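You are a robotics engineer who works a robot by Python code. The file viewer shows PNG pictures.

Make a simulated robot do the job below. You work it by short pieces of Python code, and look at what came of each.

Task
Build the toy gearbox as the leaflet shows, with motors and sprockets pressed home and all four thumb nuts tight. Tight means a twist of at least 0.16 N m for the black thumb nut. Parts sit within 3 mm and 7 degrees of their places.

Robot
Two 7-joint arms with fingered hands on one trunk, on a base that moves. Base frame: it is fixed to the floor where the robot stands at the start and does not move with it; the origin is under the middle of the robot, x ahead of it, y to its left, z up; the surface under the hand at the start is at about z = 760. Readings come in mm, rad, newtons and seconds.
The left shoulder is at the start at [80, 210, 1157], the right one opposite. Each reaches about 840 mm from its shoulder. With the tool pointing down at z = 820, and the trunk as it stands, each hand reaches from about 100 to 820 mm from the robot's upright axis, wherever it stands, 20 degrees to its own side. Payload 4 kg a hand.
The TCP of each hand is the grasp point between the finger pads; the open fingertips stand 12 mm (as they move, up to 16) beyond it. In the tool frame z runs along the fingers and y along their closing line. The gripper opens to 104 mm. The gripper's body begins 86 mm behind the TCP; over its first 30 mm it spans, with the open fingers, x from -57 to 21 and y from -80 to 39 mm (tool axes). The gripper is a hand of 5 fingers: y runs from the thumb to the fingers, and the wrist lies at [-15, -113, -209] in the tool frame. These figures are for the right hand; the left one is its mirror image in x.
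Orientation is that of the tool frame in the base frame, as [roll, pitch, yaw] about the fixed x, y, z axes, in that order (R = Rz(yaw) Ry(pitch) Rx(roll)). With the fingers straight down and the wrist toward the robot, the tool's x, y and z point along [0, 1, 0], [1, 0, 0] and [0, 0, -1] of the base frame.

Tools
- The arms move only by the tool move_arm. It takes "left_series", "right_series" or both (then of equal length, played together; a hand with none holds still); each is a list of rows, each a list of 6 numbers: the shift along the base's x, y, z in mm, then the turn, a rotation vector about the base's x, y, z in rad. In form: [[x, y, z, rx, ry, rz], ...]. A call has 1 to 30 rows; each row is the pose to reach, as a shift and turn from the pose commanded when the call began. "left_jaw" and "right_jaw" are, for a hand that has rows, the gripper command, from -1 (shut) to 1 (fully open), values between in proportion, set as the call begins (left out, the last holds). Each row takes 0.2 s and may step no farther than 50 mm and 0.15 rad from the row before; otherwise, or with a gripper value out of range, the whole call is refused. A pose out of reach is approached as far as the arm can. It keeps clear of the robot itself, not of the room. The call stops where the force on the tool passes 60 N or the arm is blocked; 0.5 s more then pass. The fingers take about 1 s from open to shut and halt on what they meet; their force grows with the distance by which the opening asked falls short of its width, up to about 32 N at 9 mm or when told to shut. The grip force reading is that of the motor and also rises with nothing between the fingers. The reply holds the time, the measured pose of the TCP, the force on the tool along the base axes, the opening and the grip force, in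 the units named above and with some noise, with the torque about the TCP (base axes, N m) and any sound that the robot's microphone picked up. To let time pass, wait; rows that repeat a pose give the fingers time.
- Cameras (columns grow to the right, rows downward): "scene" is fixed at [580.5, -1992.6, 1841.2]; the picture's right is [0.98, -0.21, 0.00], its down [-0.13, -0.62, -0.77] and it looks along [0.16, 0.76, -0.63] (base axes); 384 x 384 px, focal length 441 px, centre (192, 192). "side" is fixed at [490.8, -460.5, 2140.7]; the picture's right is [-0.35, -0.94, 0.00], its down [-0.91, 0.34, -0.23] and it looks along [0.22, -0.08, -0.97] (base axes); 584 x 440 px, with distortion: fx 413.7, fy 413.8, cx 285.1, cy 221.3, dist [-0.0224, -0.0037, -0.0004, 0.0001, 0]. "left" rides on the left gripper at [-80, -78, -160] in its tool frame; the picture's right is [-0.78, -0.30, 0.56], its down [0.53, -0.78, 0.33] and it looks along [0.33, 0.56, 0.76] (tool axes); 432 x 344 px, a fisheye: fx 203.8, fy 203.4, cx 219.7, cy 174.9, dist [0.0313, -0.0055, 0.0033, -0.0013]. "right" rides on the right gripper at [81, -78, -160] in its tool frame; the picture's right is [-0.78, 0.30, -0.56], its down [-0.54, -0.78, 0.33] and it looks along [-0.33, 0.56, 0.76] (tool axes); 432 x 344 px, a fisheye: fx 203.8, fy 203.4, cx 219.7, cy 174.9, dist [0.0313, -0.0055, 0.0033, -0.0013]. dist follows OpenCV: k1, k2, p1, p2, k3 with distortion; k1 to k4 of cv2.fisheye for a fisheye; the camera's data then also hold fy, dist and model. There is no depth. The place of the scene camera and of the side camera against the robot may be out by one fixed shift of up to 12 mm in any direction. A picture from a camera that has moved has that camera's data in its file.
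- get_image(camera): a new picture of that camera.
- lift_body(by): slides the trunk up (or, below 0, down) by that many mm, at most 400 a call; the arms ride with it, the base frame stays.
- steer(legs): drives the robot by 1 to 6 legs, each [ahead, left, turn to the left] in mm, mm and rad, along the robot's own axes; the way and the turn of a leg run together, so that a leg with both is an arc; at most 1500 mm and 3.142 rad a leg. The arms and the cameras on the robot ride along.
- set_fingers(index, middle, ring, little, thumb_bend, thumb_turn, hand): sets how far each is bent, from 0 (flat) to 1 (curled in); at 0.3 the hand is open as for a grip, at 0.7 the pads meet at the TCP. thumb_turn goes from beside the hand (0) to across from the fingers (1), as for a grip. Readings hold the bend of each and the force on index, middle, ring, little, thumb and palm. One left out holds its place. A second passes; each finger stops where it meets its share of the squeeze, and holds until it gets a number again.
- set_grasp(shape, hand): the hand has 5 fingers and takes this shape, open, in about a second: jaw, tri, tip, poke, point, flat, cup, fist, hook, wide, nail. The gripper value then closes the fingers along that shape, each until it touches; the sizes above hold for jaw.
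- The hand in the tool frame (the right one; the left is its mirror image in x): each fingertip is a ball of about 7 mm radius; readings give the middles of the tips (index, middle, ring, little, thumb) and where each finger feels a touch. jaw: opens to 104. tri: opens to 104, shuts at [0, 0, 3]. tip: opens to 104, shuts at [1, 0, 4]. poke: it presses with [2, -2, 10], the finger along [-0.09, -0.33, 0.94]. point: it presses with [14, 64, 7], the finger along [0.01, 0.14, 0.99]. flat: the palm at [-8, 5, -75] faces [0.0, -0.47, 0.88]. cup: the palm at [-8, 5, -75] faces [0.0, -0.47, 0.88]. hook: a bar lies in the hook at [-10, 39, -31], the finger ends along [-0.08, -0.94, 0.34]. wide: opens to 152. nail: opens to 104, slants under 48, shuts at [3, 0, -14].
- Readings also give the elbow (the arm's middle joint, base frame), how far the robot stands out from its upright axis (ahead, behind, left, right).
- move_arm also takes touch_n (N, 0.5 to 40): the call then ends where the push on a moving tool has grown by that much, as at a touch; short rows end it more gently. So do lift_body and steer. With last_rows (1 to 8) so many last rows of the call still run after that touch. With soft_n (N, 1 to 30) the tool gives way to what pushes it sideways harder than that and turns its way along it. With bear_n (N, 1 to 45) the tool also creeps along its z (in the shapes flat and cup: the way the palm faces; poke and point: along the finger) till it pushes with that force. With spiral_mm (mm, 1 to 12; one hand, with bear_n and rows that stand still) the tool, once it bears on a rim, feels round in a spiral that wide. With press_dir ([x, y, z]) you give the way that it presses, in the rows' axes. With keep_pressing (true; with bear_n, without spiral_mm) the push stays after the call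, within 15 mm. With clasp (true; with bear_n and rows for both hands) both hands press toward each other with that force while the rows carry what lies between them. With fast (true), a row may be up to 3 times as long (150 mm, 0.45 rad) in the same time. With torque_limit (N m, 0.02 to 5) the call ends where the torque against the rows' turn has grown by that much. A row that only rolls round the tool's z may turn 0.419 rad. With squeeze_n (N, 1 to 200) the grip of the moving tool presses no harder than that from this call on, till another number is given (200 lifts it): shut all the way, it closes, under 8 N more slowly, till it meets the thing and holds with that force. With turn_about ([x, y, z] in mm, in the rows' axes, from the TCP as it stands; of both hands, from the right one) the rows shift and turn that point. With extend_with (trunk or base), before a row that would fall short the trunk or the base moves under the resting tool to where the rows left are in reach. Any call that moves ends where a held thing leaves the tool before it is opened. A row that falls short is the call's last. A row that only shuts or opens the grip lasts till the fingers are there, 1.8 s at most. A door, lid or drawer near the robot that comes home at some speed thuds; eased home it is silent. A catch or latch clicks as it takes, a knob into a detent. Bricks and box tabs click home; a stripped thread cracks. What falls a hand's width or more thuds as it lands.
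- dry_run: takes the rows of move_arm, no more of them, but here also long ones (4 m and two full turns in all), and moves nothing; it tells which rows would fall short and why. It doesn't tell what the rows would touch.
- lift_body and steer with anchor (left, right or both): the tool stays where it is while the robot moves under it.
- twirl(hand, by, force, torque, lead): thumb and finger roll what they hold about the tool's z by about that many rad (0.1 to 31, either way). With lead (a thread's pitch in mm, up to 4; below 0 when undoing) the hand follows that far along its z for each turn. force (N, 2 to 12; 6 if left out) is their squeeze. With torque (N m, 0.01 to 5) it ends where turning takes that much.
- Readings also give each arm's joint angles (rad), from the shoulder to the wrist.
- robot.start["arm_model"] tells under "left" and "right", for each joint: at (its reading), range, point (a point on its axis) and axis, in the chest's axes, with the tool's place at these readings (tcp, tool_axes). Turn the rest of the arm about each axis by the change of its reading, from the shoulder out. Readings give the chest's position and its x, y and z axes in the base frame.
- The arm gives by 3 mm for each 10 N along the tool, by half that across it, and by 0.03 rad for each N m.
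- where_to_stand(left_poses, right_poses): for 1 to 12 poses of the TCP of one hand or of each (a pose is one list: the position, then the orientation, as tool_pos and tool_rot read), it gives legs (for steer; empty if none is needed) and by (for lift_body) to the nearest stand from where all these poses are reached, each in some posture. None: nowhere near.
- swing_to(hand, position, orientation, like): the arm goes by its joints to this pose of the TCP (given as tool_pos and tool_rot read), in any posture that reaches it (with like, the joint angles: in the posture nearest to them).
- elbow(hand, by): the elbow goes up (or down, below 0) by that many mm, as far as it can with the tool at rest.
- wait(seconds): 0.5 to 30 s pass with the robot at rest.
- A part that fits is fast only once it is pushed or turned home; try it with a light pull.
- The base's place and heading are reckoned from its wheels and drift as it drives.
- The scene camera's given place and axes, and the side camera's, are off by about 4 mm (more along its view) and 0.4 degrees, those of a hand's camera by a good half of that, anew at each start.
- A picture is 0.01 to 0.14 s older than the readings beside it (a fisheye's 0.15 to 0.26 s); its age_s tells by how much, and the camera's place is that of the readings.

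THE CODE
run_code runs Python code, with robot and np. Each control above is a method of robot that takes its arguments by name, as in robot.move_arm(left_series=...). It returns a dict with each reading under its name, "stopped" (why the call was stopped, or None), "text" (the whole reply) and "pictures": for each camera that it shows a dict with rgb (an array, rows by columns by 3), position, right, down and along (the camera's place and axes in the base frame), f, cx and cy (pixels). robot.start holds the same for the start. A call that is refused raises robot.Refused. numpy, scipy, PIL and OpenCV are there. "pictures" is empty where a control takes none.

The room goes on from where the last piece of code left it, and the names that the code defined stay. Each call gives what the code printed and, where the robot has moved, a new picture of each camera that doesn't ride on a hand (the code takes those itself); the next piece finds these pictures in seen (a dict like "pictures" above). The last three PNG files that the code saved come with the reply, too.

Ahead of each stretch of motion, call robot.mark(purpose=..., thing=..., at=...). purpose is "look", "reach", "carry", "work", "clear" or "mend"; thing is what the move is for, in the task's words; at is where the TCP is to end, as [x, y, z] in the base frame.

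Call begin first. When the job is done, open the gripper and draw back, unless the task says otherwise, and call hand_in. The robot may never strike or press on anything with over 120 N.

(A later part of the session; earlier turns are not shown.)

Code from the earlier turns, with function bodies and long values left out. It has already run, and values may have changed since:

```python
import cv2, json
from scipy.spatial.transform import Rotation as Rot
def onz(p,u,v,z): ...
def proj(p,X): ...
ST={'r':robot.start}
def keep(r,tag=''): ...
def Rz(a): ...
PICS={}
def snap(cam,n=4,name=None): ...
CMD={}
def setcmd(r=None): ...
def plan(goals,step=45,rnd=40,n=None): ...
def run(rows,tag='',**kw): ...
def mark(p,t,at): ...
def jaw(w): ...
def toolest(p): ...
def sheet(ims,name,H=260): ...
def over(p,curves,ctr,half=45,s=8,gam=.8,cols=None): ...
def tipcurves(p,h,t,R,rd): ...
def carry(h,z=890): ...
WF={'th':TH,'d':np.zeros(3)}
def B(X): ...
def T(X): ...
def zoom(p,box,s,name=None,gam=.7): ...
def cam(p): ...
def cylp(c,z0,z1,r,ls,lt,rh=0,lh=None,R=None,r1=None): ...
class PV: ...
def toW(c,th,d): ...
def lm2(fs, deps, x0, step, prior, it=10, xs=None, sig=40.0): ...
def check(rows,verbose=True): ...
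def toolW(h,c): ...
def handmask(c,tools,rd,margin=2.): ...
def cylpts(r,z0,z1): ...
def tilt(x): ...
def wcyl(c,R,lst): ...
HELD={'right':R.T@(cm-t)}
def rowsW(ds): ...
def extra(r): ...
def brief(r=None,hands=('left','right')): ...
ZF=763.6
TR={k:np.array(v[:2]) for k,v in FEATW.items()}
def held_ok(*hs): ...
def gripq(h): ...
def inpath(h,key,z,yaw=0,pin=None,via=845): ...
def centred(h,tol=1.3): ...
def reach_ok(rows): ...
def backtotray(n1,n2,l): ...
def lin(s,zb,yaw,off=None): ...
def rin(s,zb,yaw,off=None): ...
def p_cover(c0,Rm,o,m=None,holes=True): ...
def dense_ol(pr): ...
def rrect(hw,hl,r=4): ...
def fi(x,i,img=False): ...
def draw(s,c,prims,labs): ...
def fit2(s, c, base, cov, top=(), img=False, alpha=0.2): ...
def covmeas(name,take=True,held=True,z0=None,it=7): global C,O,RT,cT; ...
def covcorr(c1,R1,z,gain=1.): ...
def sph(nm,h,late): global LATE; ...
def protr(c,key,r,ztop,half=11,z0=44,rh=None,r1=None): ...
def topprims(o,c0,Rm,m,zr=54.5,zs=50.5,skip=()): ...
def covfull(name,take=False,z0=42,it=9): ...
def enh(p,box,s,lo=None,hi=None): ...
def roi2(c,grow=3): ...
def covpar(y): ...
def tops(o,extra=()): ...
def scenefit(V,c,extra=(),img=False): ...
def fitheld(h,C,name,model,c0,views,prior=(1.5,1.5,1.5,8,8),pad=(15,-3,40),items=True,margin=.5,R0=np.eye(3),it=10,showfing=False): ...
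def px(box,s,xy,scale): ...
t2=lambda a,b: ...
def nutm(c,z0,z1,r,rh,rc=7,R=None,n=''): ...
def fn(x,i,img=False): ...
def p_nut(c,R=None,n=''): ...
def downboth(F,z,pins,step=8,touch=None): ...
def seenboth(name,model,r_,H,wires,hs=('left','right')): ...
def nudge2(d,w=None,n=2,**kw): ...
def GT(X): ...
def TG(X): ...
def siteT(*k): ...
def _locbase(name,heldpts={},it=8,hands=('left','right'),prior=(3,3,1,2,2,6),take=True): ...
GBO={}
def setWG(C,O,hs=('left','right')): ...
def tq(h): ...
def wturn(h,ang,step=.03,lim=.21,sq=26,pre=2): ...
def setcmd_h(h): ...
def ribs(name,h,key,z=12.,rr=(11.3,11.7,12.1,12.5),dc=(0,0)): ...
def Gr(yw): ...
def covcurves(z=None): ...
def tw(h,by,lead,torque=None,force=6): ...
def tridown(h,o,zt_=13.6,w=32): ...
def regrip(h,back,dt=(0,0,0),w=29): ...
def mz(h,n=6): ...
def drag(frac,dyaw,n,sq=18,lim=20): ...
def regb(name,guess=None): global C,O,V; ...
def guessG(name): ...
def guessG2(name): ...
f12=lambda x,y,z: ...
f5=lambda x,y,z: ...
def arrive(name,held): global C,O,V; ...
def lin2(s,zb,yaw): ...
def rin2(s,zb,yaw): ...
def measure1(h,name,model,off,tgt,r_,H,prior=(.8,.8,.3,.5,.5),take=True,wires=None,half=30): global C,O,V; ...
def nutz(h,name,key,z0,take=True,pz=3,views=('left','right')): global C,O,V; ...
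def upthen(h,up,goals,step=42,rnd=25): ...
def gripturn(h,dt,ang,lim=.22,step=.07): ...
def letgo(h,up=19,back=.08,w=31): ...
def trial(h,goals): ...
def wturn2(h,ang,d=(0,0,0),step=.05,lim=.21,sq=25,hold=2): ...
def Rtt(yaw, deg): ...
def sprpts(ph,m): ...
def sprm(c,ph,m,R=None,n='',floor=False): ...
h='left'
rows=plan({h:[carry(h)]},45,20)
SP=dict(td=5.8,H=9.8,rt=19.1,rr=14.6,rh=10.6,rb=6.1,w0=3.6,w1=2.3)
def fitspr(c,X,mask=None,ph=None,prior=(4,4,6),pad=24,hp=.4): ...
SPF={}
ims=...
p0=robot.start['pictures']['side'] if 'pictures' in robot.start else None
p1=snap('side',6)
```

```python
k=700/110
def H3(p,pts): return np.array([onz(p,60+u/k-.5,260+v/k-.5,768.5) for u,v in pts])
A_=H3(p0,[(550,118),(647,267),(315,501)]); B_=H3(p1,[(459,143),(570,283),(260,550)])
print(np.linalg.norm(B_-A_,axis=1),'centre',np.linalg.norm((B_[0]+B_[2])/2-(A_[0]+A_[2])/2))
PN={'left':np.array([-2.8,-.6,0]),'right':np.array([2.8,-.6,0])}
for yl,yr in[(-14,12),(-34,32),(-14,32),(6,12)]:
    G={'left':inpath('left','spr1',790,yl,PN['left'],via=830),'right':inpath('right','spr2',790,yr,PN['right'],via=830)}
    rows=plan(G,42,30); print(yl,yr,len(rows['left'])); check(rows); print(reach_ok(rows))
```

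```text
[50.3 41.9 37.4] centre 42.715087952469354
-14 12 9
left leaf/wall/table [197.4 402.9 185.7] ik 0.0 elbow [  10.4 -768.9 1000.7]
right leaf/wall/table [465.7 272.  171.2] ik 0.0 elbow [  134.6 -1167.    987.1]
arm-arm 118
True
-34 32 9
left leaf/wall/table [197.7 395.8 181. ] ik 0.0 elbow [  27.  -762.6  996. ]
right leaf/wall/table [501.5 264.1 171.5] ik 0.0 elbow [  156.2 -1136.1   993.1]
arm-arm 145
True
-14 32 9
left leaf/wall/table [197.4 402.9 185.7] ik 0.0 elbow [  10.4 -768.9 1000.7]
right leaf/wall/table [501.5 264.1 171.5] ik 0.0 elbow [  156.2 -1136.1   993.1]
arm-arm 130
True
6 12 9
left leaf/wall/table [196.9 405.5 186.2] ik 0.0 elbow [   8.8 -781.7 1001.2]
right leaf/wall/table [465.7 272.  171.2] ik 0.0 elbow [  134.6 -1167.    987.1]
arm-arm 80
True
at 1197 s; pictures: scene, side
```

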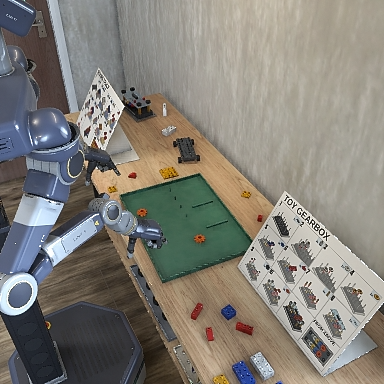

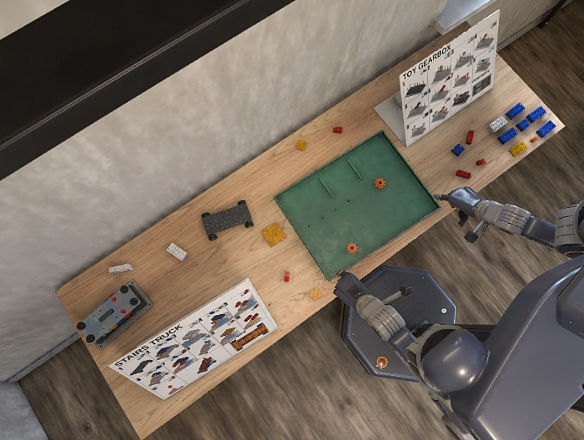

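```python
TR['spr1']=np.array([410.3,-881.5]); TR['spr2']=np.array([541.5,-1100.])
PN={'left':np.array([-2.8,-1.,0]),'right':np.array([2.8,-1.,0])}
G={'left':inpath('left','spr1',786,6,PN['left'],via=828),'right':inpath('right','spr2',786,12,PN['right'],via=828)}
rows=plan(G,40,30); check(rows); assert reach_ok(rows)
mark('reach','orange sprockets',G['right'][-1][0]-[0,0,28])
r=run(rows,left_jaw=jaw(46),right_jaw=jaw(46)); brief()
def lookspr(name,X0):
    F={};ims=[];PH={}
    for g in('left','right'):
        p=snap(g,4,g[0]+name); c=toW(cam(p),WF['th'],WF['d']); t,R=toolW(g,c); m=handmask(c,{g:(t,R)},p['read'],1.)
        X,ph,e,im=fitspr(c,[*X0[g][:2],ZF],mask=m); F[g]=(X,t,R); PH[g]=ph
        yw=np.degrees(np.arctan2(R[1,1],R[0,1])); f=np.array(p['read'][g+'_fingertips'])
        print(g,X,'in tool',R.T@(X-t),'phase',round(np.degrees(ph),1),'yaw',round(yw,1),'rms',round(e,1),'tips',f[0],f[4])
        ims+=[over(c,[np.c_[np.r_[sprpts(ph,SP).reshape(-1,2),sprpts(ph,SP)[0,:1]],np.full(37,SP['td'])]+X]+tipcurves(c,g,t,R,p['read']),X+[0,0,10],half=52,s=7),im[1]]
    sheet(ims,'fit.png',400); return F,PH
F,PH=lookspr('249',{'left':TR['spr1'],'right':TR['spr2']})
```

```text
left leaf/wall/table [196.8 403.3 185.4] ik 0.0 elbow [  11.1 -781.2 1000.4]
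right leaf/wall/table [465.8 270.6 171.1] ik 0.0 elbow [  135.7 -1165.9   987.3]
arm-arm 80
t 1201.6 stopped   
  left T [ 413.4 -878.7  785.7] rot [3.14, -0.001, 2.216] F [-0.2, -0.3, -0.4] M [-0.06, 0.01, 0.01] w 46.2 ff [0.0, 0.1, 0.0, 0.0, 0.0, 0.1] elb [  10.7 -787.  1004.9]
  right T [  544.8 -1101.5   788. ] rot [-3.14, 0.0, 2.321] F [0.1, 0.4, 0.5] M [0.03, 0.02, 0.02] w 46.1 ff [0.0, 0.1, 0.0, 0.1, 0.0, 0.0] elb [  135.4 -1167.    988.5]
left [ 411.9 -882.8  763.6] in tool [-3.4 -2.6 21.8] phase 5.7 yaw 6.1 rms 6.1 tips [ -0.8  29.9 -13.2] [ -1.1 -30.6 -14.6]
right [  542.6 -1101.    763.6] in tool [ 1.4 -1.8 23.4] phase 12.7 yaw 12.1 rms 5.3 tips [  1.2  30.6 -13.7] [  1.5 -30.2 -14.7]
at 1202 s; pictures: scene, side, fit.png
```

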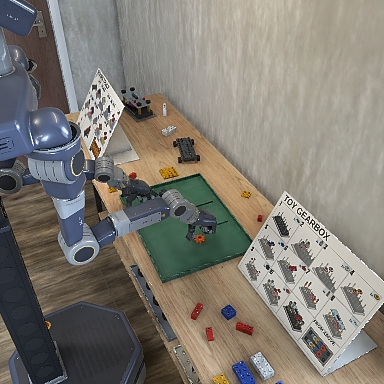

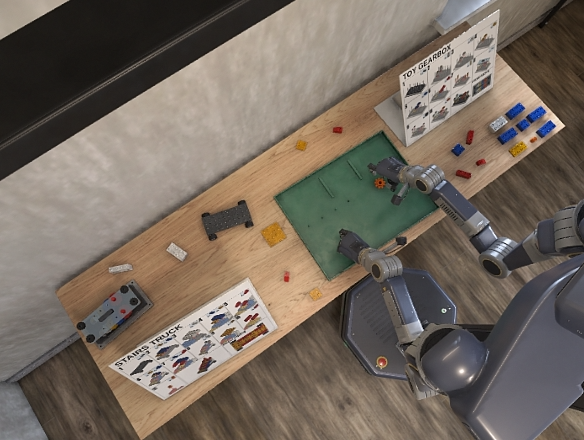

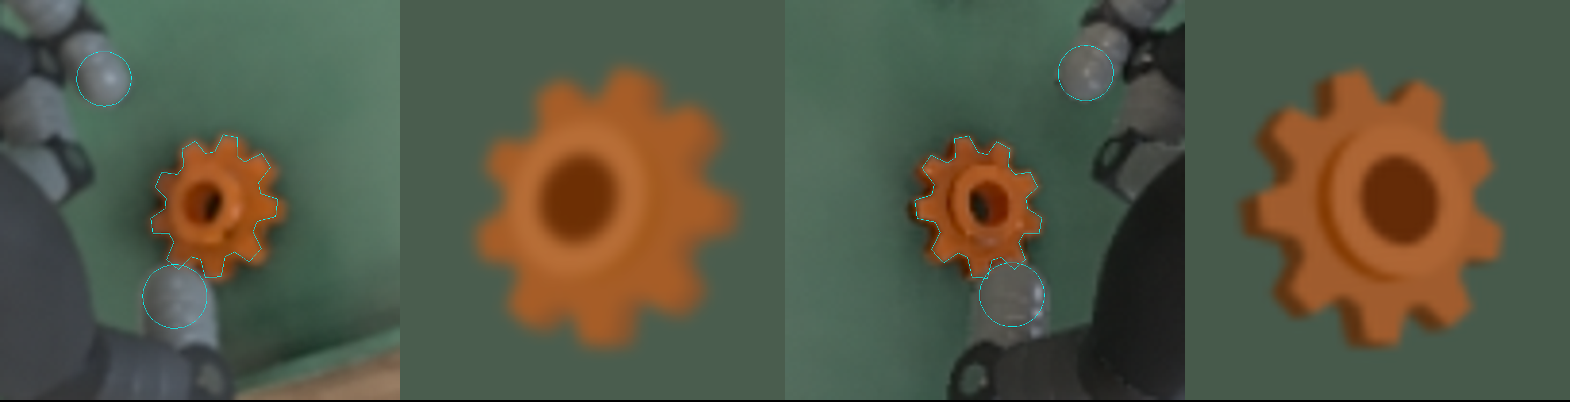

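```python
PN={'left':np.array([-1.7,-1.2,0]),'right':np.array([1.7,-1.2,0])}
TILT=1.5; rows={}
for g in F:
    X,t,R=F[g]; d=np.array([X[0],X[1],757.2])-(t+R@PN[g]); print(g,d)
    rv=Rot.from_matrix(CMD[g][1]@Rot.from_rotvec([-np.radians(TILT),0,0]).as_matrix()@CMD[g][1].T).as_rotvec()
    rows[g]=np.array([np.r_[Rz(WF['th'])@np.r_[d[:2]*min(1,2.5*k+.1),d[2]*k],rv*min(1,2.5*k)] for k in(.1,.32,.58,.8,.92,.97,1)])
r=run(rows); brief()
F,PH=lookspr('250',{g:F[g][0] for g in F})
print(r.get('left_touch'),r.get('right_touch'))
```

```text
left [ -1.2  -1.9 -28.2]
right [ -0.6  -0.4 -29.8]
t 1203.4 stopped   
  left T [ 414.  -883.1  765.2] rot [3.127, -0.002, 2.212] F [-1.6, 0.6, 16.7] M [-0.46, 0.73, -0.08] w 45.9 ff [0.0, 0.0, 0.0, 0.0, 16.4, 0.0] elb [  11.4 -787.5 1004.7]
  right T [  542.8 -1104.4   758. ] rot [3.117, -0.001, 2.319] F [-0.7, 0.7, 4.4] M [-0.1, 0.07, 0.01] w 45.6 ff [0.0, 0.0, 0.0, 0.1, 4.5, 0.0] elb [  134.4 -1173.5   988.5]
left [ 409.9 -882.8  763.6] in tool [-0.1 -4.4  1.3] phase 6.7 yaw 5.9 rms 5.4 tips [ -0.8  29.9 -13.2] [  0.  -31.2 -15.2]
right [  542.2 -1102.    763.6] in tool [ 1.9 -1.2 -6.3] phase 12.6 yaw 12.0 rms 5.0 tips [  1.2  30.6 -13.7] [  1.5 -30.2 -14.7]
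[None, None, None, None, [2.3, -50.4, -12.6]] [None, None, None, None, [-3.4, -24.5, -8.0]]
at 1203 s; pictures: scene, side, fit.png
```

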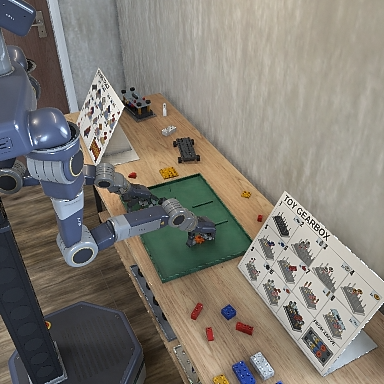

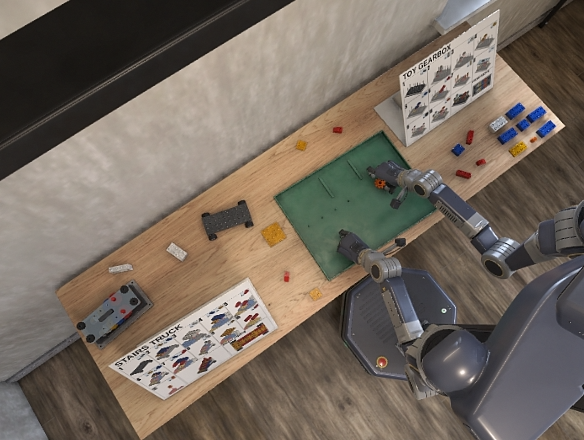

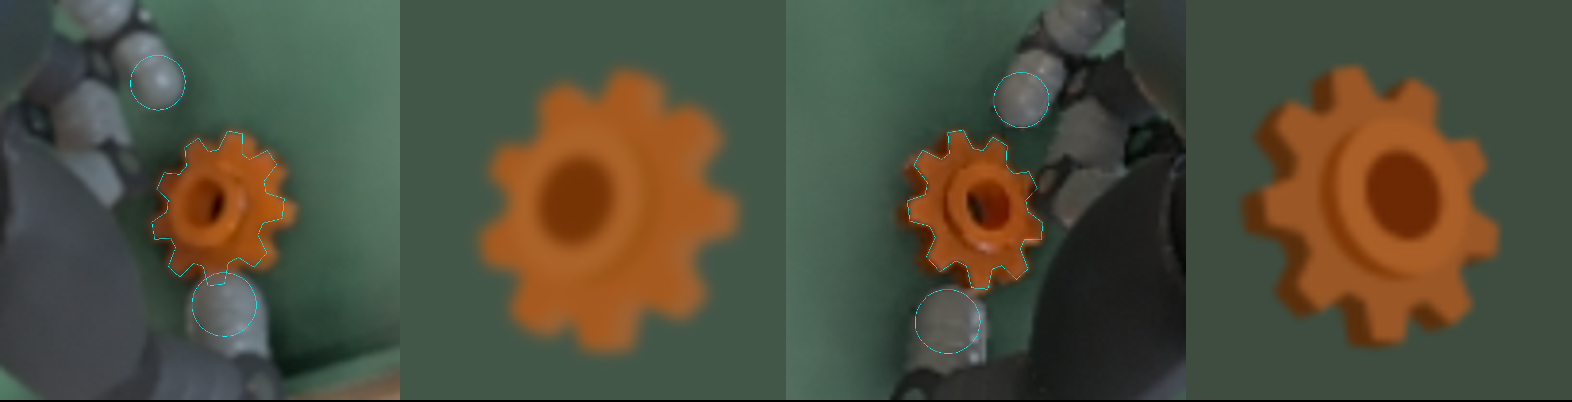

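```python
h='left'; X=F[h][0].copy(); X[:2]=[411.,-882.8]
def sp(g,X,z,yaw,tl=TILT,pin=None):
    R=Rtt(yaw,tl); pin=PN[g] if pin is None else np.array(pin,float); return B([X[0],X[1],z])-R@pin,R
G={h:[sp(h,X,772,4,1.),sp(h,X,773,-60,1.),sp(h,X,763,-73.7,1.)]}
rows=plan(G,40,12); 
rows[h]=np.r_[[[0,0,5,0,0,0],[0,0,11,0,0,0]],rows[h][rows[h][:,2]>11.5][:1],rows[h][np.argmax(rows[h][:,2]>11.5)+1:]]
print(rows[h].round(2)); check(rows); assert reach_ok(rows)
```

```text
[[ 0.   0.   5.   0.   0.   0. ]
 [ 0.   0.  11.   0.   0.   0. ]
 [ 2.3  0.6 14.2 -0.   0.  -0.1]
 [ 2.5  0.5 14.3 -0.   0.  -0.2]
 [ 2.7  0.4 14.4 -0.   0.  -0.3]
 [ 2.9  0.2 14.5 -0.   0.  -0.4]
 [ 3.   0.1 14.6 -0.   0.  -0.6]
 [ 3.2  0.  14.7 -0.   0.  -0.7]
 [ 3.4 -0.1 14.8 -0.   0.  -0.8]
 [ 3.6 -0.2 14.9 -0.   0.  -0.9]
 [ 3.8 -0.3 15.  -0.   0.  -1. ]
 [ 4.  -0.5 15.1 -0.   0.  -1.1]
 [ 4.1 -0.6 12.6 -0.   0.  -1.2]
 [ 4.2 -0.8  8.6  0.   0.  -1.3]
 [ 4.2 -0.9  6.1  0.   0.  -1.4]
 [ 4.2 -1.   5.2  0.   0.  -1.4]]
left leaf/wall/table [180.4 393.7 165.1] ik 0.0 elbow [  94.4 -777.8  986.1]
arm-arm 80
at 1203 s; pictures: scene, side
```

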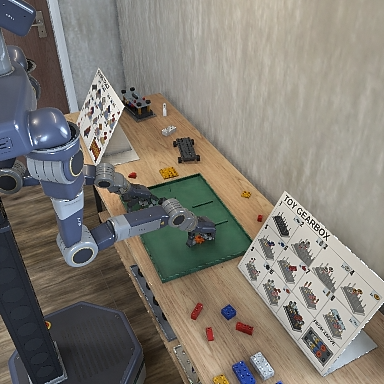

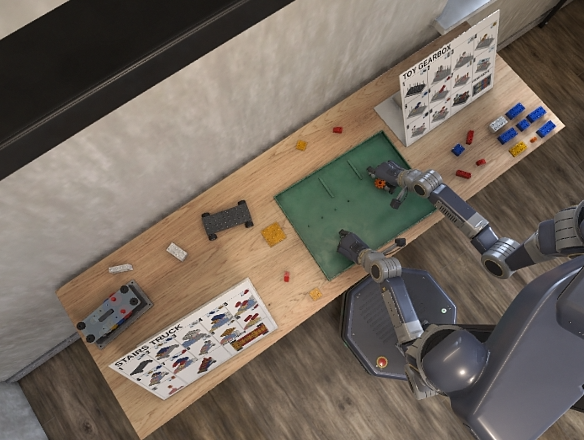

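```python
mark('mend','orange sprocket',G[h][-1][0])
r=run(rows); brief()
F,PH=lookspr('251',{g:F[g][0] for g in F})
print(r.get('left_touch'),r.get('right_touch'))
sheet([zoom(PICS[k],(60,60,400,344),3) for k in('l251','r251')],'a.png',620)
```

```text
t 1206.8 stopped   
  left T [ 414.3 -884.6  763.7] rot [3.126, 0.001, 0.818] F [-0.4, 1.3, 0.6] M [0.02, 0.03, 0.0] w 45.9 ff [0.1, 0.1, 0.0, 0.1, 0.0, 0.0] elb [  94.6 -778.1  985.4]
  right T [  544.2 -1102.1   756.7] rot [3.121, -0.001, 2.316] F [-0.9, -1.2, 5.3] M [-0.11, 0.08, 0.01] w 44.7 ff [0.1, 0.0, 0.1, 0.0, 5.5, 0.0] elb [  134.4 -1173.5   988.5]
left [ 410.1 -883.5  763.6] in tool [-3.6 -1.6 -0.9] phase 4.2 yaw -73.9 rms 6.2 tips [ -0.8  29.9 -13.2] [ -1.5 -31.  -14.5]
right [  541.2 -1101.6   763.6] in tool [ 1.8 -2.1 -6.1] phase 12.6 yaw 11.9 rms 5.0 tips [  1.2  30.6 -13.7] [  1.5 -30.2 -14.7]
None [None, None, None, None, [-2.9, -24.4, -5.7]]
at 1207 s; pictures: scene, side, fit.png, a.png
```

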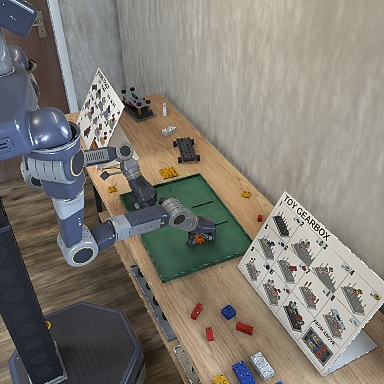

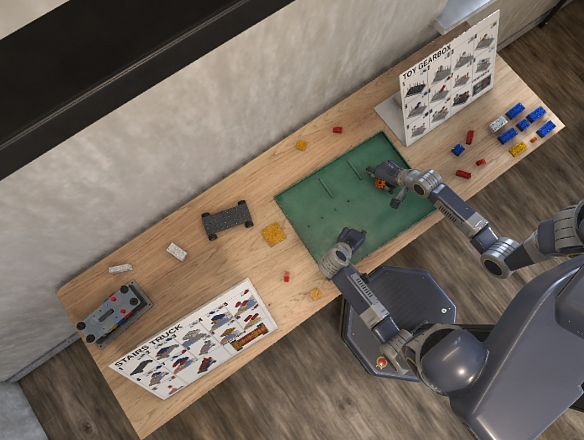

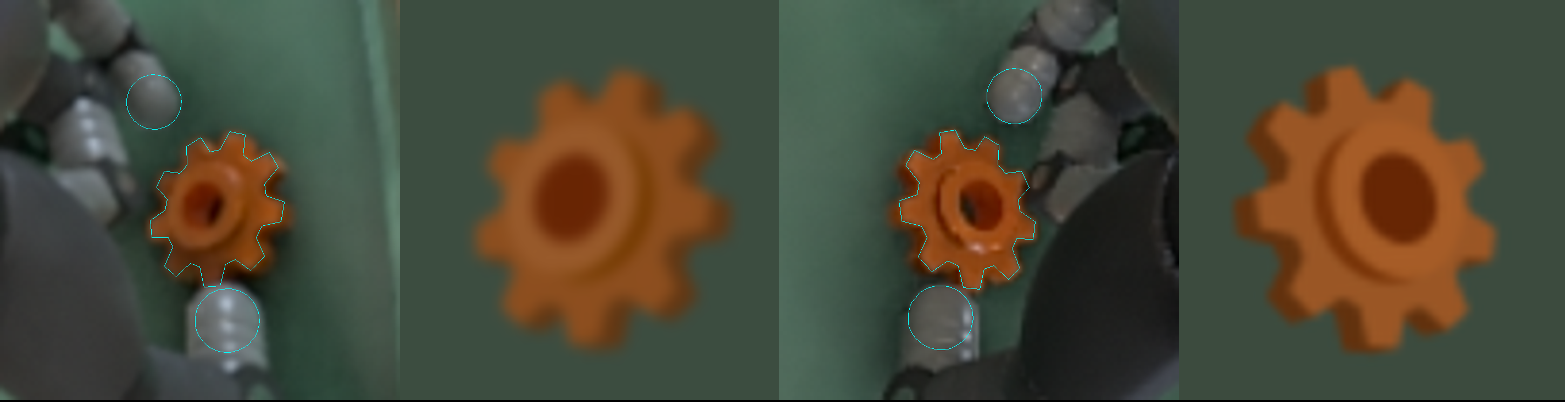

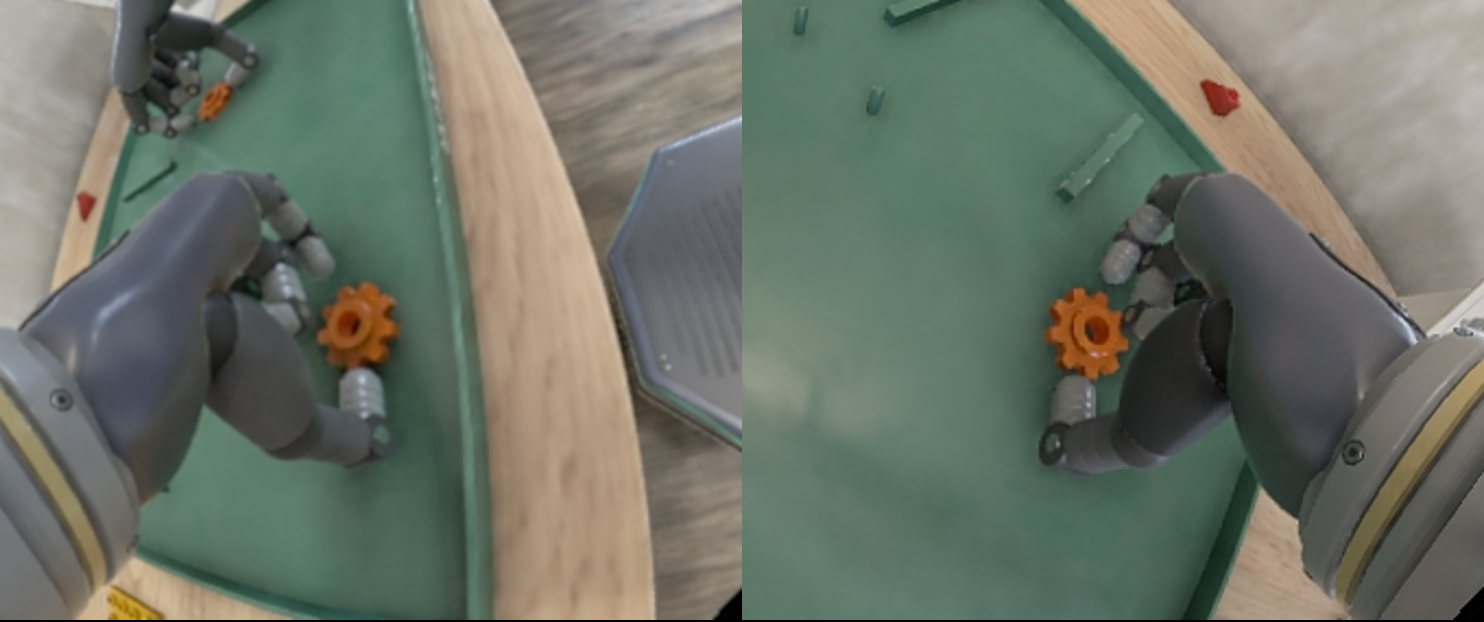

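```python
h='left'; X,t,R=F[h]; d=np.array([X[0],X[1],756.2])-(t+R@np.array([-1.9,-1.2,0])); print(d)
mark('reach','orange sprocket',CMD[h][0]+[0,0,d[2]])
r=run({h:rowsW([[d[0]*min(1,k*2),d[1]*min(1,k*2),d[2]*k] for k in(.3,.55,.72,.86,1)])},touch_n=2); brief()
F,PH=lookspr('252',{g:F[g][0] for g in F})
print(r.get('left_touch'),r.get('right_touch'))
```

```text
[-1.8 -0.1 -6.6]
t 1208.5 stopped stopped in row 5 (left hand): the force on the tool changed by as much  
  left T [ 414.5 -884.9  758.8] rot [3.129, 0.002, 0.821] F [-0.6, 0.4, 1.9] M [0.02, 0.03, 0.01] w 46.1 ff [0.0, 0.1, 0.0, 0.0, 1.3, 0.0] elb [  94.6 -778.1  985.4]
  right T [  544.6 -1101.9   756.7] rot [3.121, -0.001, 2.319] F [0.7, 0.3, 1.7] M [0.0, 0.04, 0.0] w 45.7 ff [0.1, 0.1, 0.1, 0.1, 1.4, 0.0] elb [  132.8 -1172.2   984.9]
left [ 411.9 -884.8  763.6] in tool [-2.2 -0.5 -5.3] phase 5.8 yaw -73.8 rms 6.9 tips [ -0.8  29.9 -13.2] [ -0.3 -31.2 -15. ]
right [  540.8 -1101.4   763.6] in tool [ 1.8 -3.  -6.1] phase 12.9 yaw 12.0 rms 4.9 tips [  1.2  30.6 -13.7] [  1.5 -30.2 -14.7]
[None, None, None, None, [2.4, -24.6, -5.7]] [None, None, None, None, [-1.8, -24.7, -6.1]]
at 1208 s; pictures: scene, side, fit.png
```

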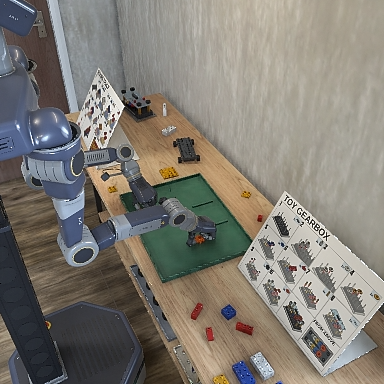

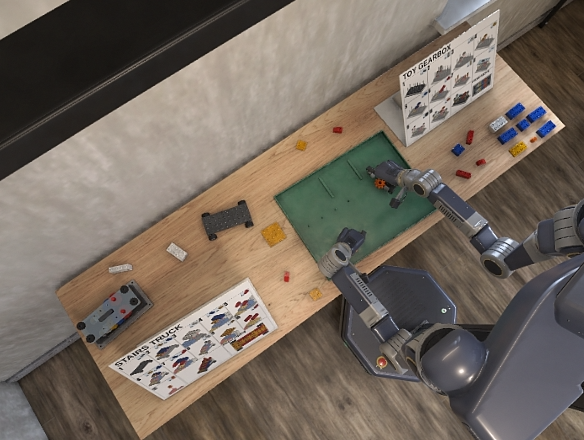

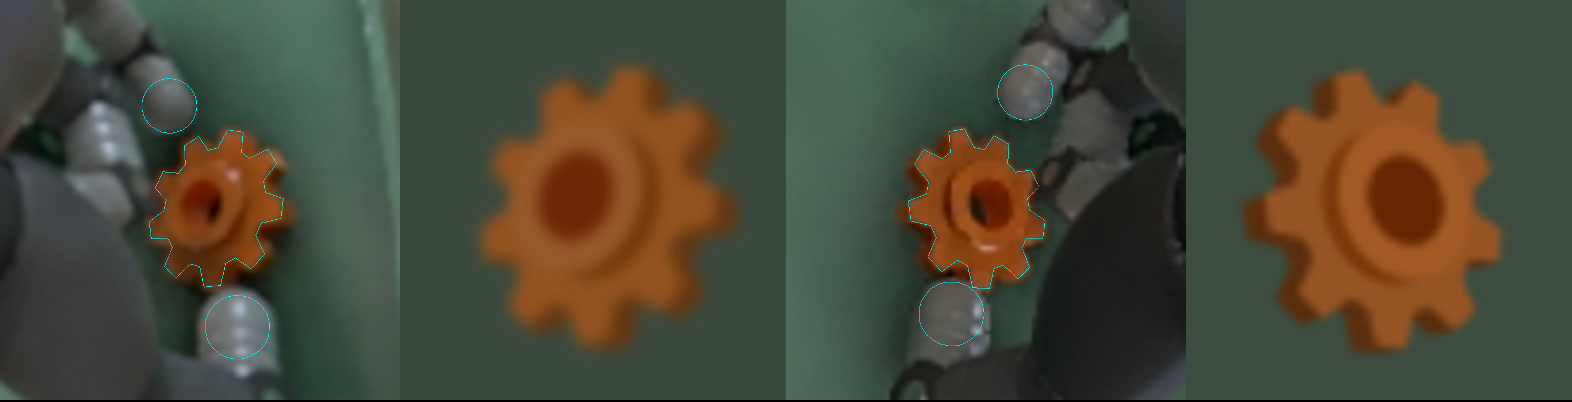

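```python
mark('carry','orange sprockets',carry('right')[0])
r=run({'left':[[0,0,-.6,0,0,0]]*4,'right':[[0,0,-.3,0,0,0]]*4},left_jaw=-1,right_jaw=-1,squeeze_n=6); brief(); extra(r)
for g in('left','right'): gripq(g)
F,PH=lookspr('253',{g:F[g][0] for g in F})
```

```text
t 1210.6 stopped   
  left T [ 413.7 -883.5  757.3] rot [3.127, 0.004, 0.821] F [0.0, -0.4, 1.3] M [-0.02, 0.0, 0.01] w 27.9 ff [7.3, 0.1, 0.1, 0.1, 7.1, 0.0] elb [  95.6 -775.2  983.5]
  right T [  544.4 -1103.7   757.3] rot [3.119, 0.001, 2.318] F [0.2, 0.3, 0.2] M [0.0, 0.01, 0.01] w 29.0 ff [6.3, 0.0, 0.0, 0.1, 6.3, 0.0] elb [  130.3 -1170.7   985.8]
['stops so far: 1']
  left w 27.9 F 7.3 7.1 tips [ -1.5  21.1 -12.9] [ -1.5 -23.3 -14.7] mid [ -1.5  -1.1 -13.8] touch [-3.4, 16.3, -12.9] [-2.9, -17.9, -14.9]
  right w 29.0 F 6.3 6.3 tips [  2.2  21.  -14.2] [  1.9 -22.9 -15.3] mid [  2.   -0.9 -14.8] touch [1.7, 17.5, -13.4] [3.5, -17.2, -15.3]
left [ 410.  -884.1  763.6] in tool [-3.6 -0.5 -7.3] phase 5.9 yaw -73.8 rms 5.5 tips [ -1.5  21.1 -12.9] [ -1.5 -23.3 -14.7]
right [  544.3 -1101.4   763.6] in tool [ 2.2  0.4 -6.7] phase 10.4 yaw 12.1 rms 4.7 tips [  2.2  21.  -14.2] [  1.9 -22.9 -15.3]
at 1211 s; pictures: scene, side, fit.png
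```

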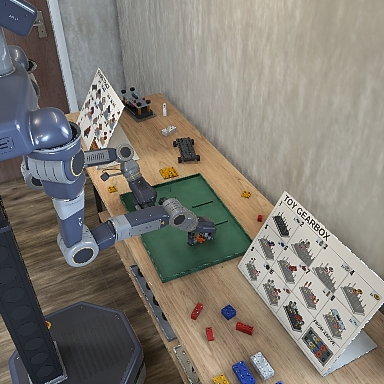

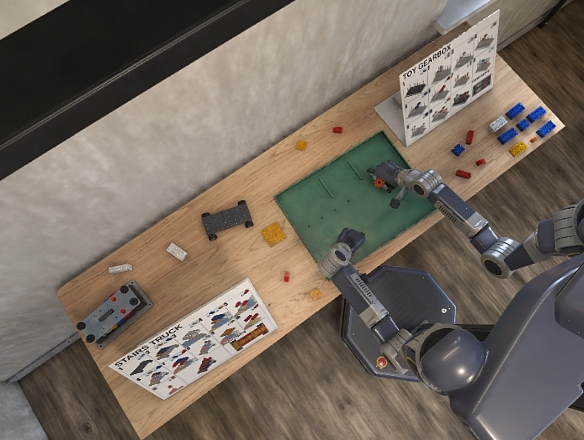

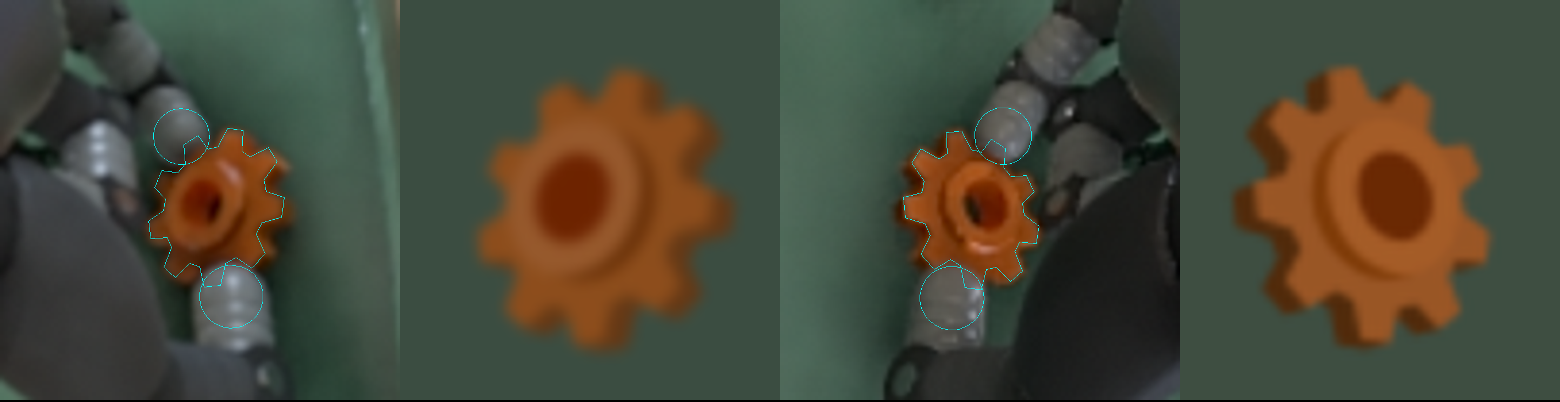

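```python
def touchavg(n=8,hs=('left','right')):
    rs=[robot.get_image(camera='left') for i in range(n)]; out={}
    for g in hs:
        if not all(q.get(g+'_touch') and q[g+'_touch'][0] and q[g+'_touch'][4] for q in rs): print(g,'touch missing',[q.get(g+'_touch') for q in rs][:2]); continue
        tc=np.array([[q[g+'_touch'][0],q[g+'_touch'][4]] for q in rs]); f=np.array([[q[g+'_fingertips'][0],q[g+'_fingertips'][4]] for q in rs])
        print(g,'t',rs[-1]['time'],'touch-tip',(tc-f).mean(0).round(1).tolist(),'sd',(tc-f).std(0).mean().round(2),'tips',f.mean(0).round(1).tolist(),'w',np.mean([q[g+'_gripper_width'] for q in rs]).round(1),'F',np.mean([q[g+'_force'] for q in rs],0).round(1))
        out[g]=(tc-f).mean(0)
    return out
touchavg()
```

```text
left touch missing [None, None]
right touch missing [None, None]
at 1211 s; pictures: none, as the robot has not moved
```

```python
def tsamp(n=3,hs=('left','right')):
    rs=[ST['r']]+[keep(robot.wait(seconds=.5),'wait') for i in range(n)]
    for g in hs:
        tc=np.array([[q[g+'_touch'][0],q[g+'_touch'][4]] for q in rs]); f=np.array([[q[g+'_fingertips'][0],q[g+'_fingertips'][4]] for q in rs])
        print(g,'touch-tip',(tc-f).mean(0).round(1).tolist(),'sd',(tc-f).std(0).mean().round(2),'tips',f[-1].round(1).tolist(),'w',[q[g+'_gripper_width'] for q in rs],'ff',rs[-1][g+'_finger forces'])
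tsamp(2)
```

```text
left touch-tip [[-1.9, -5.2, 0.1], [-1.4, 5.5, -0.3]] sd 0.15 tips [[-1.5, 21.1, -12.9], [-1.5, -23.3, -14.7]] w [27.9, 28.0, 28.0] ff [7.3, 0.0, 0.1, 0.0, 7.2, 0.0]
right touch-tip [[-0.2, -3.8, 0.5], [1.0, 5.5, 0.3]] sd 0.29 tips [[2.2, 21.0, -14.2], [1.9, -22.9, -15.3]] w [29.0, 29.0, 29.0] ff [6.4, 0.0, 0.0, 0.1, 6.5, 0.0]
at 1212 s; pictures: scene, side
```

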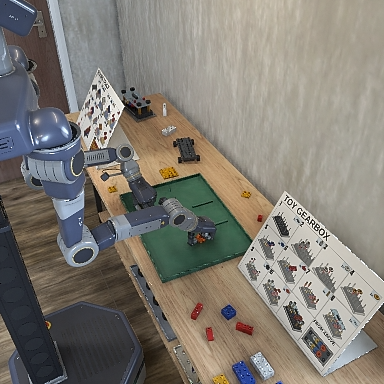

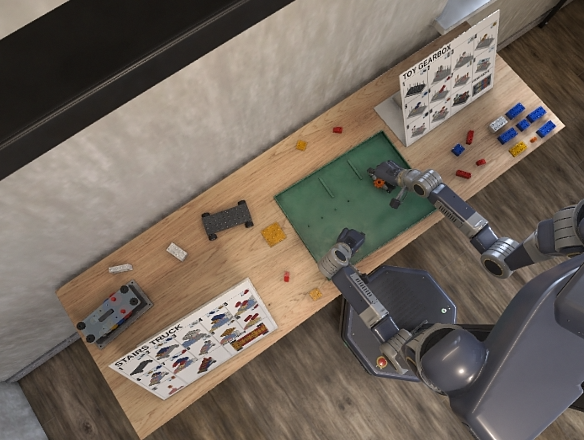

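```python
h='left'
mark('mend','orange sprocket',CMD[h][0])
d=CMD[h][1]@np.array([-2.0,0,0]); 
r=run({h:[np.r_[d*k+[0,0,.5],0,0,0] for k in(0,0,.6,1,1)]},left_jaw=jaw(40)); brief(hands=(h,)); print(r['left_fingertips'],r.get('left_touch'))
F,PH=lookspr('254',{g:F[g][0] for g in F})
```

```text
t 1213.7 stopped   
  left T [ 411.2 -886.2  757.6] rot [3.127, 0.004, 0.821] F [0.2, 0.9, 0.5] M [-0.04, 0.0, -0.01] w 39.5 ff [0.0, 0.0, 0.0, 0.1, 0.1, 0.1] elb [  91.5 -776.8  986.8]
[[-1.7, 26.8, -13.7], [8.6, -5.2, -46.6], [25.3, -7.0, -55.6], [36.6, -7.7, -62.4], [-0.7, -26.9, -15.1]] None
left [ 409.7 -886.7  763.6] in tool [-1.3  0.7 -6.7] phase 8.4 yaw -73.8 rms 5.7 tips [ -1.7  26.8 -13.7] [ -0.7 -26.9 -15.1]
right [  544.4 -1101.3   763.6] in tool [ 2.2  0.4 -6.7] phase 10.4 yaw 12.1 rms 4.6 tips [  2.2  21.  -14.2] [  1.9 -22.9 -15.3]
at 1214 s; pictures: scene, side, fit.png
```

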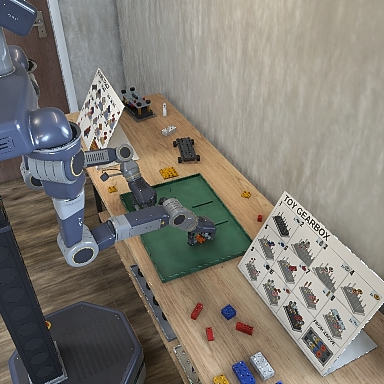

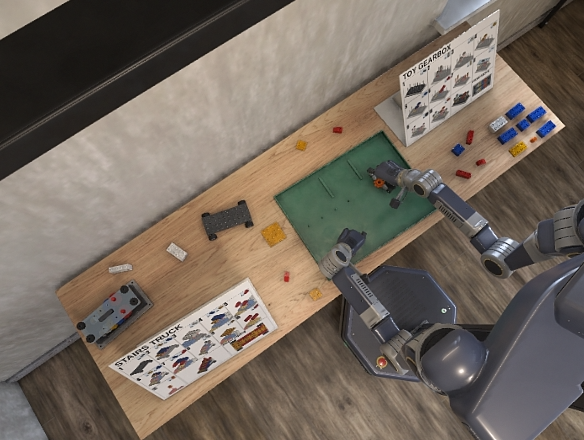

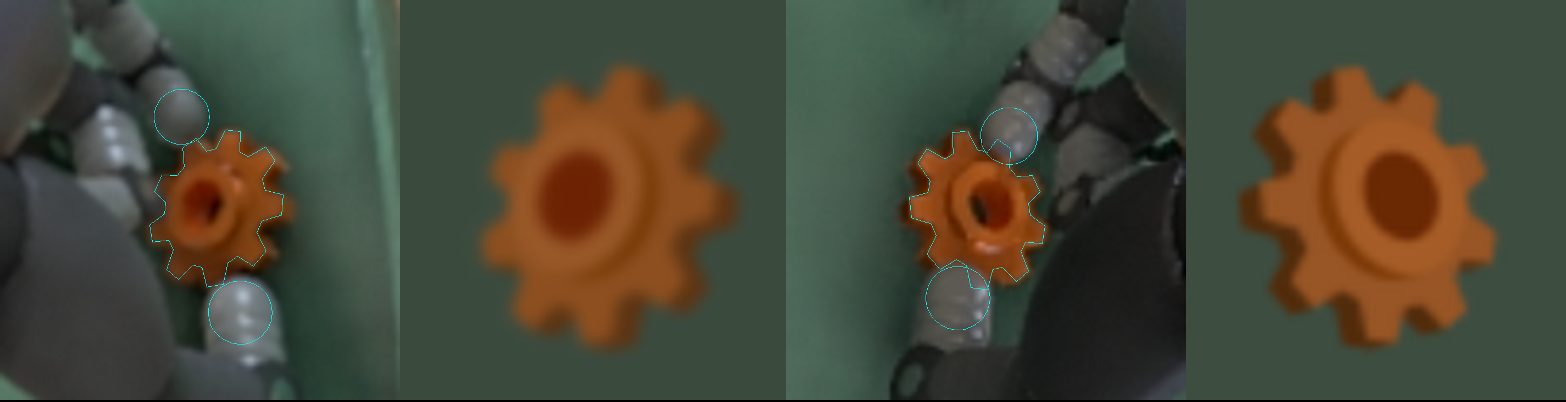

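```python
mark('carry','orange sprockets',carry('right')[0])
r=run({h:[[0,0,-.3,0,0,0]]*3},left_jaw=-1,squeeze_n=5.5); brief(); gripq(h); ok=centred(h)
if ok:
    r=run({g:[[0,0,z,0,0,0] for z in(2,7,15,23,29,32)] for g in('left','right')}); brief()
    for g in('left','right'): gripq(g)
PHT={'left':np.radians(8.4+73.8),'right':np.radians(10.4-12.1)}
def inspr(name,hs=('left','right'),prior=(2,2,.7,8,8,4)):
    ims=[]
    for g in hs:
        p=snap(g,3,g[0]+name); c=cam(p); t,R=toolest(p); Rb=R@np.array([[0,1,0],[1,0,0],[0,0,-1.]])   # sprocket x along the pinch, z up
        o0=HELD[g].copy()
        def gp(x): return t+R@(o0+x[:3]),Rb@tilt(x[3:5])
        G,R0=gp(np.zeros(6)); uv=proj(c,G+cylpts(24,-2,13)@R0.T); m=np.zeros((344,432),np.uint8); cv2.fillPoly(m,[cv2.convexHull(uv.round().astype(np.int32))],1)
        v=PV(c,(*(uv.min(0)-2),*(uv.max(0)+3)),m*handmask(c,{g:(t,R)},p['read'],0.),ss=8,hp=.7)
        Ff=lambda x,img=False:v.fit(c,sprm(gp(x)[0],PHT[g]+x[5]/20,SP,R=gp(x)[1]),img)
        x,e,sd=lm2([Ff],[range(6)],np.zeros(6),[.3,.3,.3,2,2,.3],prior); G,R0=gp(x)
        print(' in hand',g,R.T@(G-t),'tilt about pinch / across deg',np.degrees(x[3:5]/100),'ph',round(np.degrees(PHT[g]+x[5]/20),1),'rms',round(e[0],1),sd.round(2).tolist())
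        P=sprpts(PHT[g]+x[5]/20,SP).reshape(-1,2); P=np.r_[P,P[:1]]
        ims+=[over(c,[np.c_[P,np.full(37,SP['td'])]@R0.T+G]+wcyl(G,R0,[(SP['rb'],SP['H']),(SP['rb'],0)]),G+R0[:,2]*5,half=36,s=10,gam=.7),Ff(x,True)]
    sheet(ims,'fit.png',400)
HELD['left']=np.array([-1.4,-.4,-6.5]); HELD['right']=np.array([2.2,.2,-6.6])
inspr('255')
```

```text
t 1215.0 stopped   
  left T [ 411.3 -886.1  757.6] rot [3.127, 0.004, 0.821] F [0.3, -0.1, -1.0] M [-0.04, 0.0, 0.01] w 29.4 ff [5.4, 0.0, 0.0, 0.0, 5.5, 0.1] elb [  91.5 -776.8  986.8]
  right T [  544.6 -1103.6   757.3] rot [3.119, 0.001, 2.318] F [-0.7, 0.0, -0.7] M [-0.02, -0.02, 0.01] w 29.0 ff [6.4, 0.1, 0.1, 0.0, 6.4, 0.0] elb [  130.6 -1170.3   985.6]
  left w 29.4 F 5.4 5.5 tips [ -2.4  21.2 -13.8] [ -3.  -23.9 -15.6] mid [ -2.7  -1.3 -14.7] touch [-3.6, 16.5, -13.8] [-3.2, -18.7, -15.9]
  touch offset -0.7
t 1216.6 stopped   
  left T [ 411.6 -885.7  791. ] rot [3.127, 0.002, 0.821] F [-0.1, 0.0, -0.8] M [0.02, 0.01, 0.02] w 29.1 ff [6.0, 0.1, 0.0, 0.0, 5.9, 0.0] elb [  93.3 -777.1  986.2]
  right T [  544.7 -1102.9   789.5] rot [3.119, 0.001, 2.318] F [0.8, 0.2, -0.6] M [-0.03, 0.01, -0.03] w 29.0 ff [6.4, 0.1, 0.0, 0.0, 6.3, 0.0] elb [  131.  -1173.5   988.1]
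  left w 29.1 F 6.0 5.9 tips [ -2.   21.3 -12.3] [ -1.6 -23.7 -15.2] mid [ -1.8  -1.2 -13.8] touch [-3.0, 16.4, -14.2] [-2.9, -19.0, -15.1]
  right w 29.0 F 6.4 6.3 tips [  2.2  21.  -14.2] [  1.9 -22.9 -15.3] mid [  2.   -0.9 -14.8] touch [2.3, 17.4, -13.8] [3.6, -17.3, -14.9]
 in hand left [-2.7 -0.1 -6.5] tilt about pinch / across deg [0.2 4.4] ph 82.4 rms 4.4 [0.42, 0.45, 0.6, 2.74, 2.62, 0.38]
 in hand right [ 2.   0.7 -6.7] tilt about pinch / across deg [-0.2  0.4] ph -1.5 rms 4.3 [0.33, 0.37, 0.52, 1.87, 1.79, 0.22]
at 1217 s; pictures: scene, side, fit.png
```

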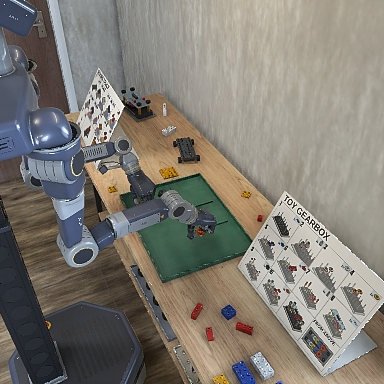

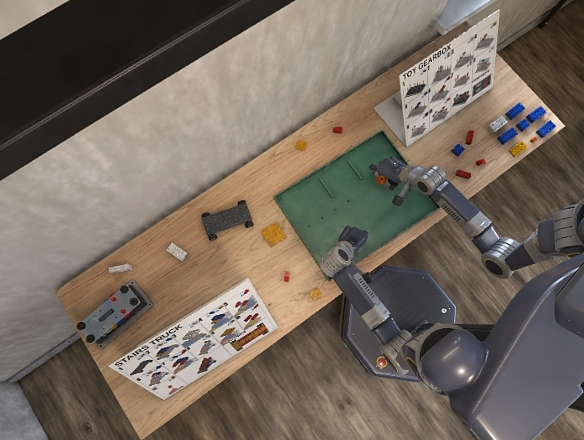

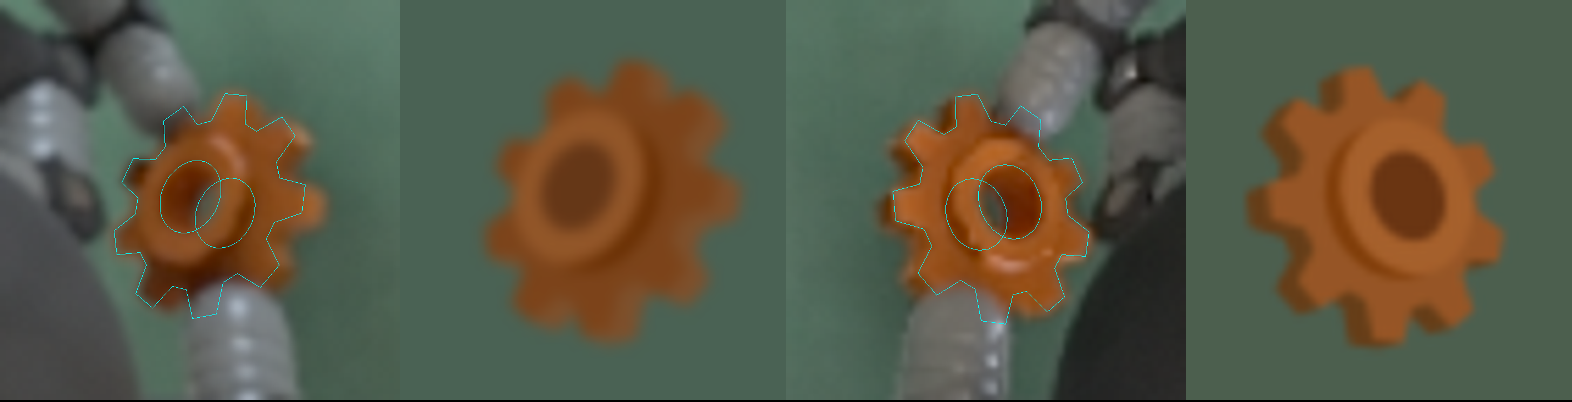

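```python
HELD['left']=np.array([-2.6,-.2,-6.5]); HELD['right']=np.array([2.0,.6,-6.7])
G={g:[(B([*(T(CMD[g][0])[:2]*.8+.2*T(carry(g)[0])[:2]),840]),Rot.from_rotvec(.35*Rot.from_matrix(carry(g)[1]@CMD[g][1].T).as_rotvec()).as_matrix()@CMD[g][1]),carry(g)] for g in('left','right')}
rows=plan(G,45,30); check(rows); print(len(rows['left'])); assert reach_ok(rows)
run(rows); brief(); held_ok('left','right')
for g in('left','right'): gripq(g)
inspr('256')
```

```text
left leaf/wall/table [187.6 403.1 171. ] ik 0.0 elbow [ -95.8 -843.9 1076.2]
right leaf/wall/table [468.3 277.6 170.8] ik 0.0 elbow [  -47.3 -1347.3  1095.3]
arm-arm 100
13
t 1220.3 stopped   
  left T [ 306.4 -778.2  890.5] rot [3.131, 0.0, 2.153] F [0.6, 0.9, -0.2] M [-0.03, -0.02, -0.01] w 28.0 ff [5.6, 0.0, 0.1, 0.1, 5.6, 0.0] elb [-102.1 -840.5 1082.6]
  right T [  327.4 -1178.8   891.6] rot [-3.134, -0.005, 2.153] F [0.2, -0.6, 0.9] M [-0.01, -0.01, -0.02] w 29.0 ff [6.4, 0.1, 0.1, 0.0, 6.4, 0.0] elb [  -37.3 -1352.9  1093. ]
 held [('left', 28.0, 5.6, 5.6), ('right', 29.0, 6.4, 6.4)]
  left w 28.0 F 5.6 5.6 tips [ -2.   20.6 -13.7] [ -1.9 -23.8 -14.3] mid [ -1.9  -1.6 -14. ] touch [-2.5, 15.8, -13.8] [-3.2, -18.5, -13.3]
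  right w 29.0 F 6.4 6.4 tips [  2.2  21.  -14.2] [  1.9 -22.9 -15.3] mid [  2.   -0.9 -14.8] touch [2.1, 17.4, -13.6] [2.9, -17.9, -14.8]
 in hand left [-2.1 -0.6 -5.9] tilt about pinch / across deg [-2.7  1.6] ph 80.4 rms 6.6 [0.36, 0.39, 0.61, 2.42, 2.23, 0.23]
 in hand right [ 1.9  0.8 -6.8] tilt about pinch / across deg [-1.  -0.2] ph -1.0 rms 7.2 [0.33, 0.39, 0.54, 2.24, 2.17, 0.29]
at 1220 s; pictures: scene, side, fit.png
```

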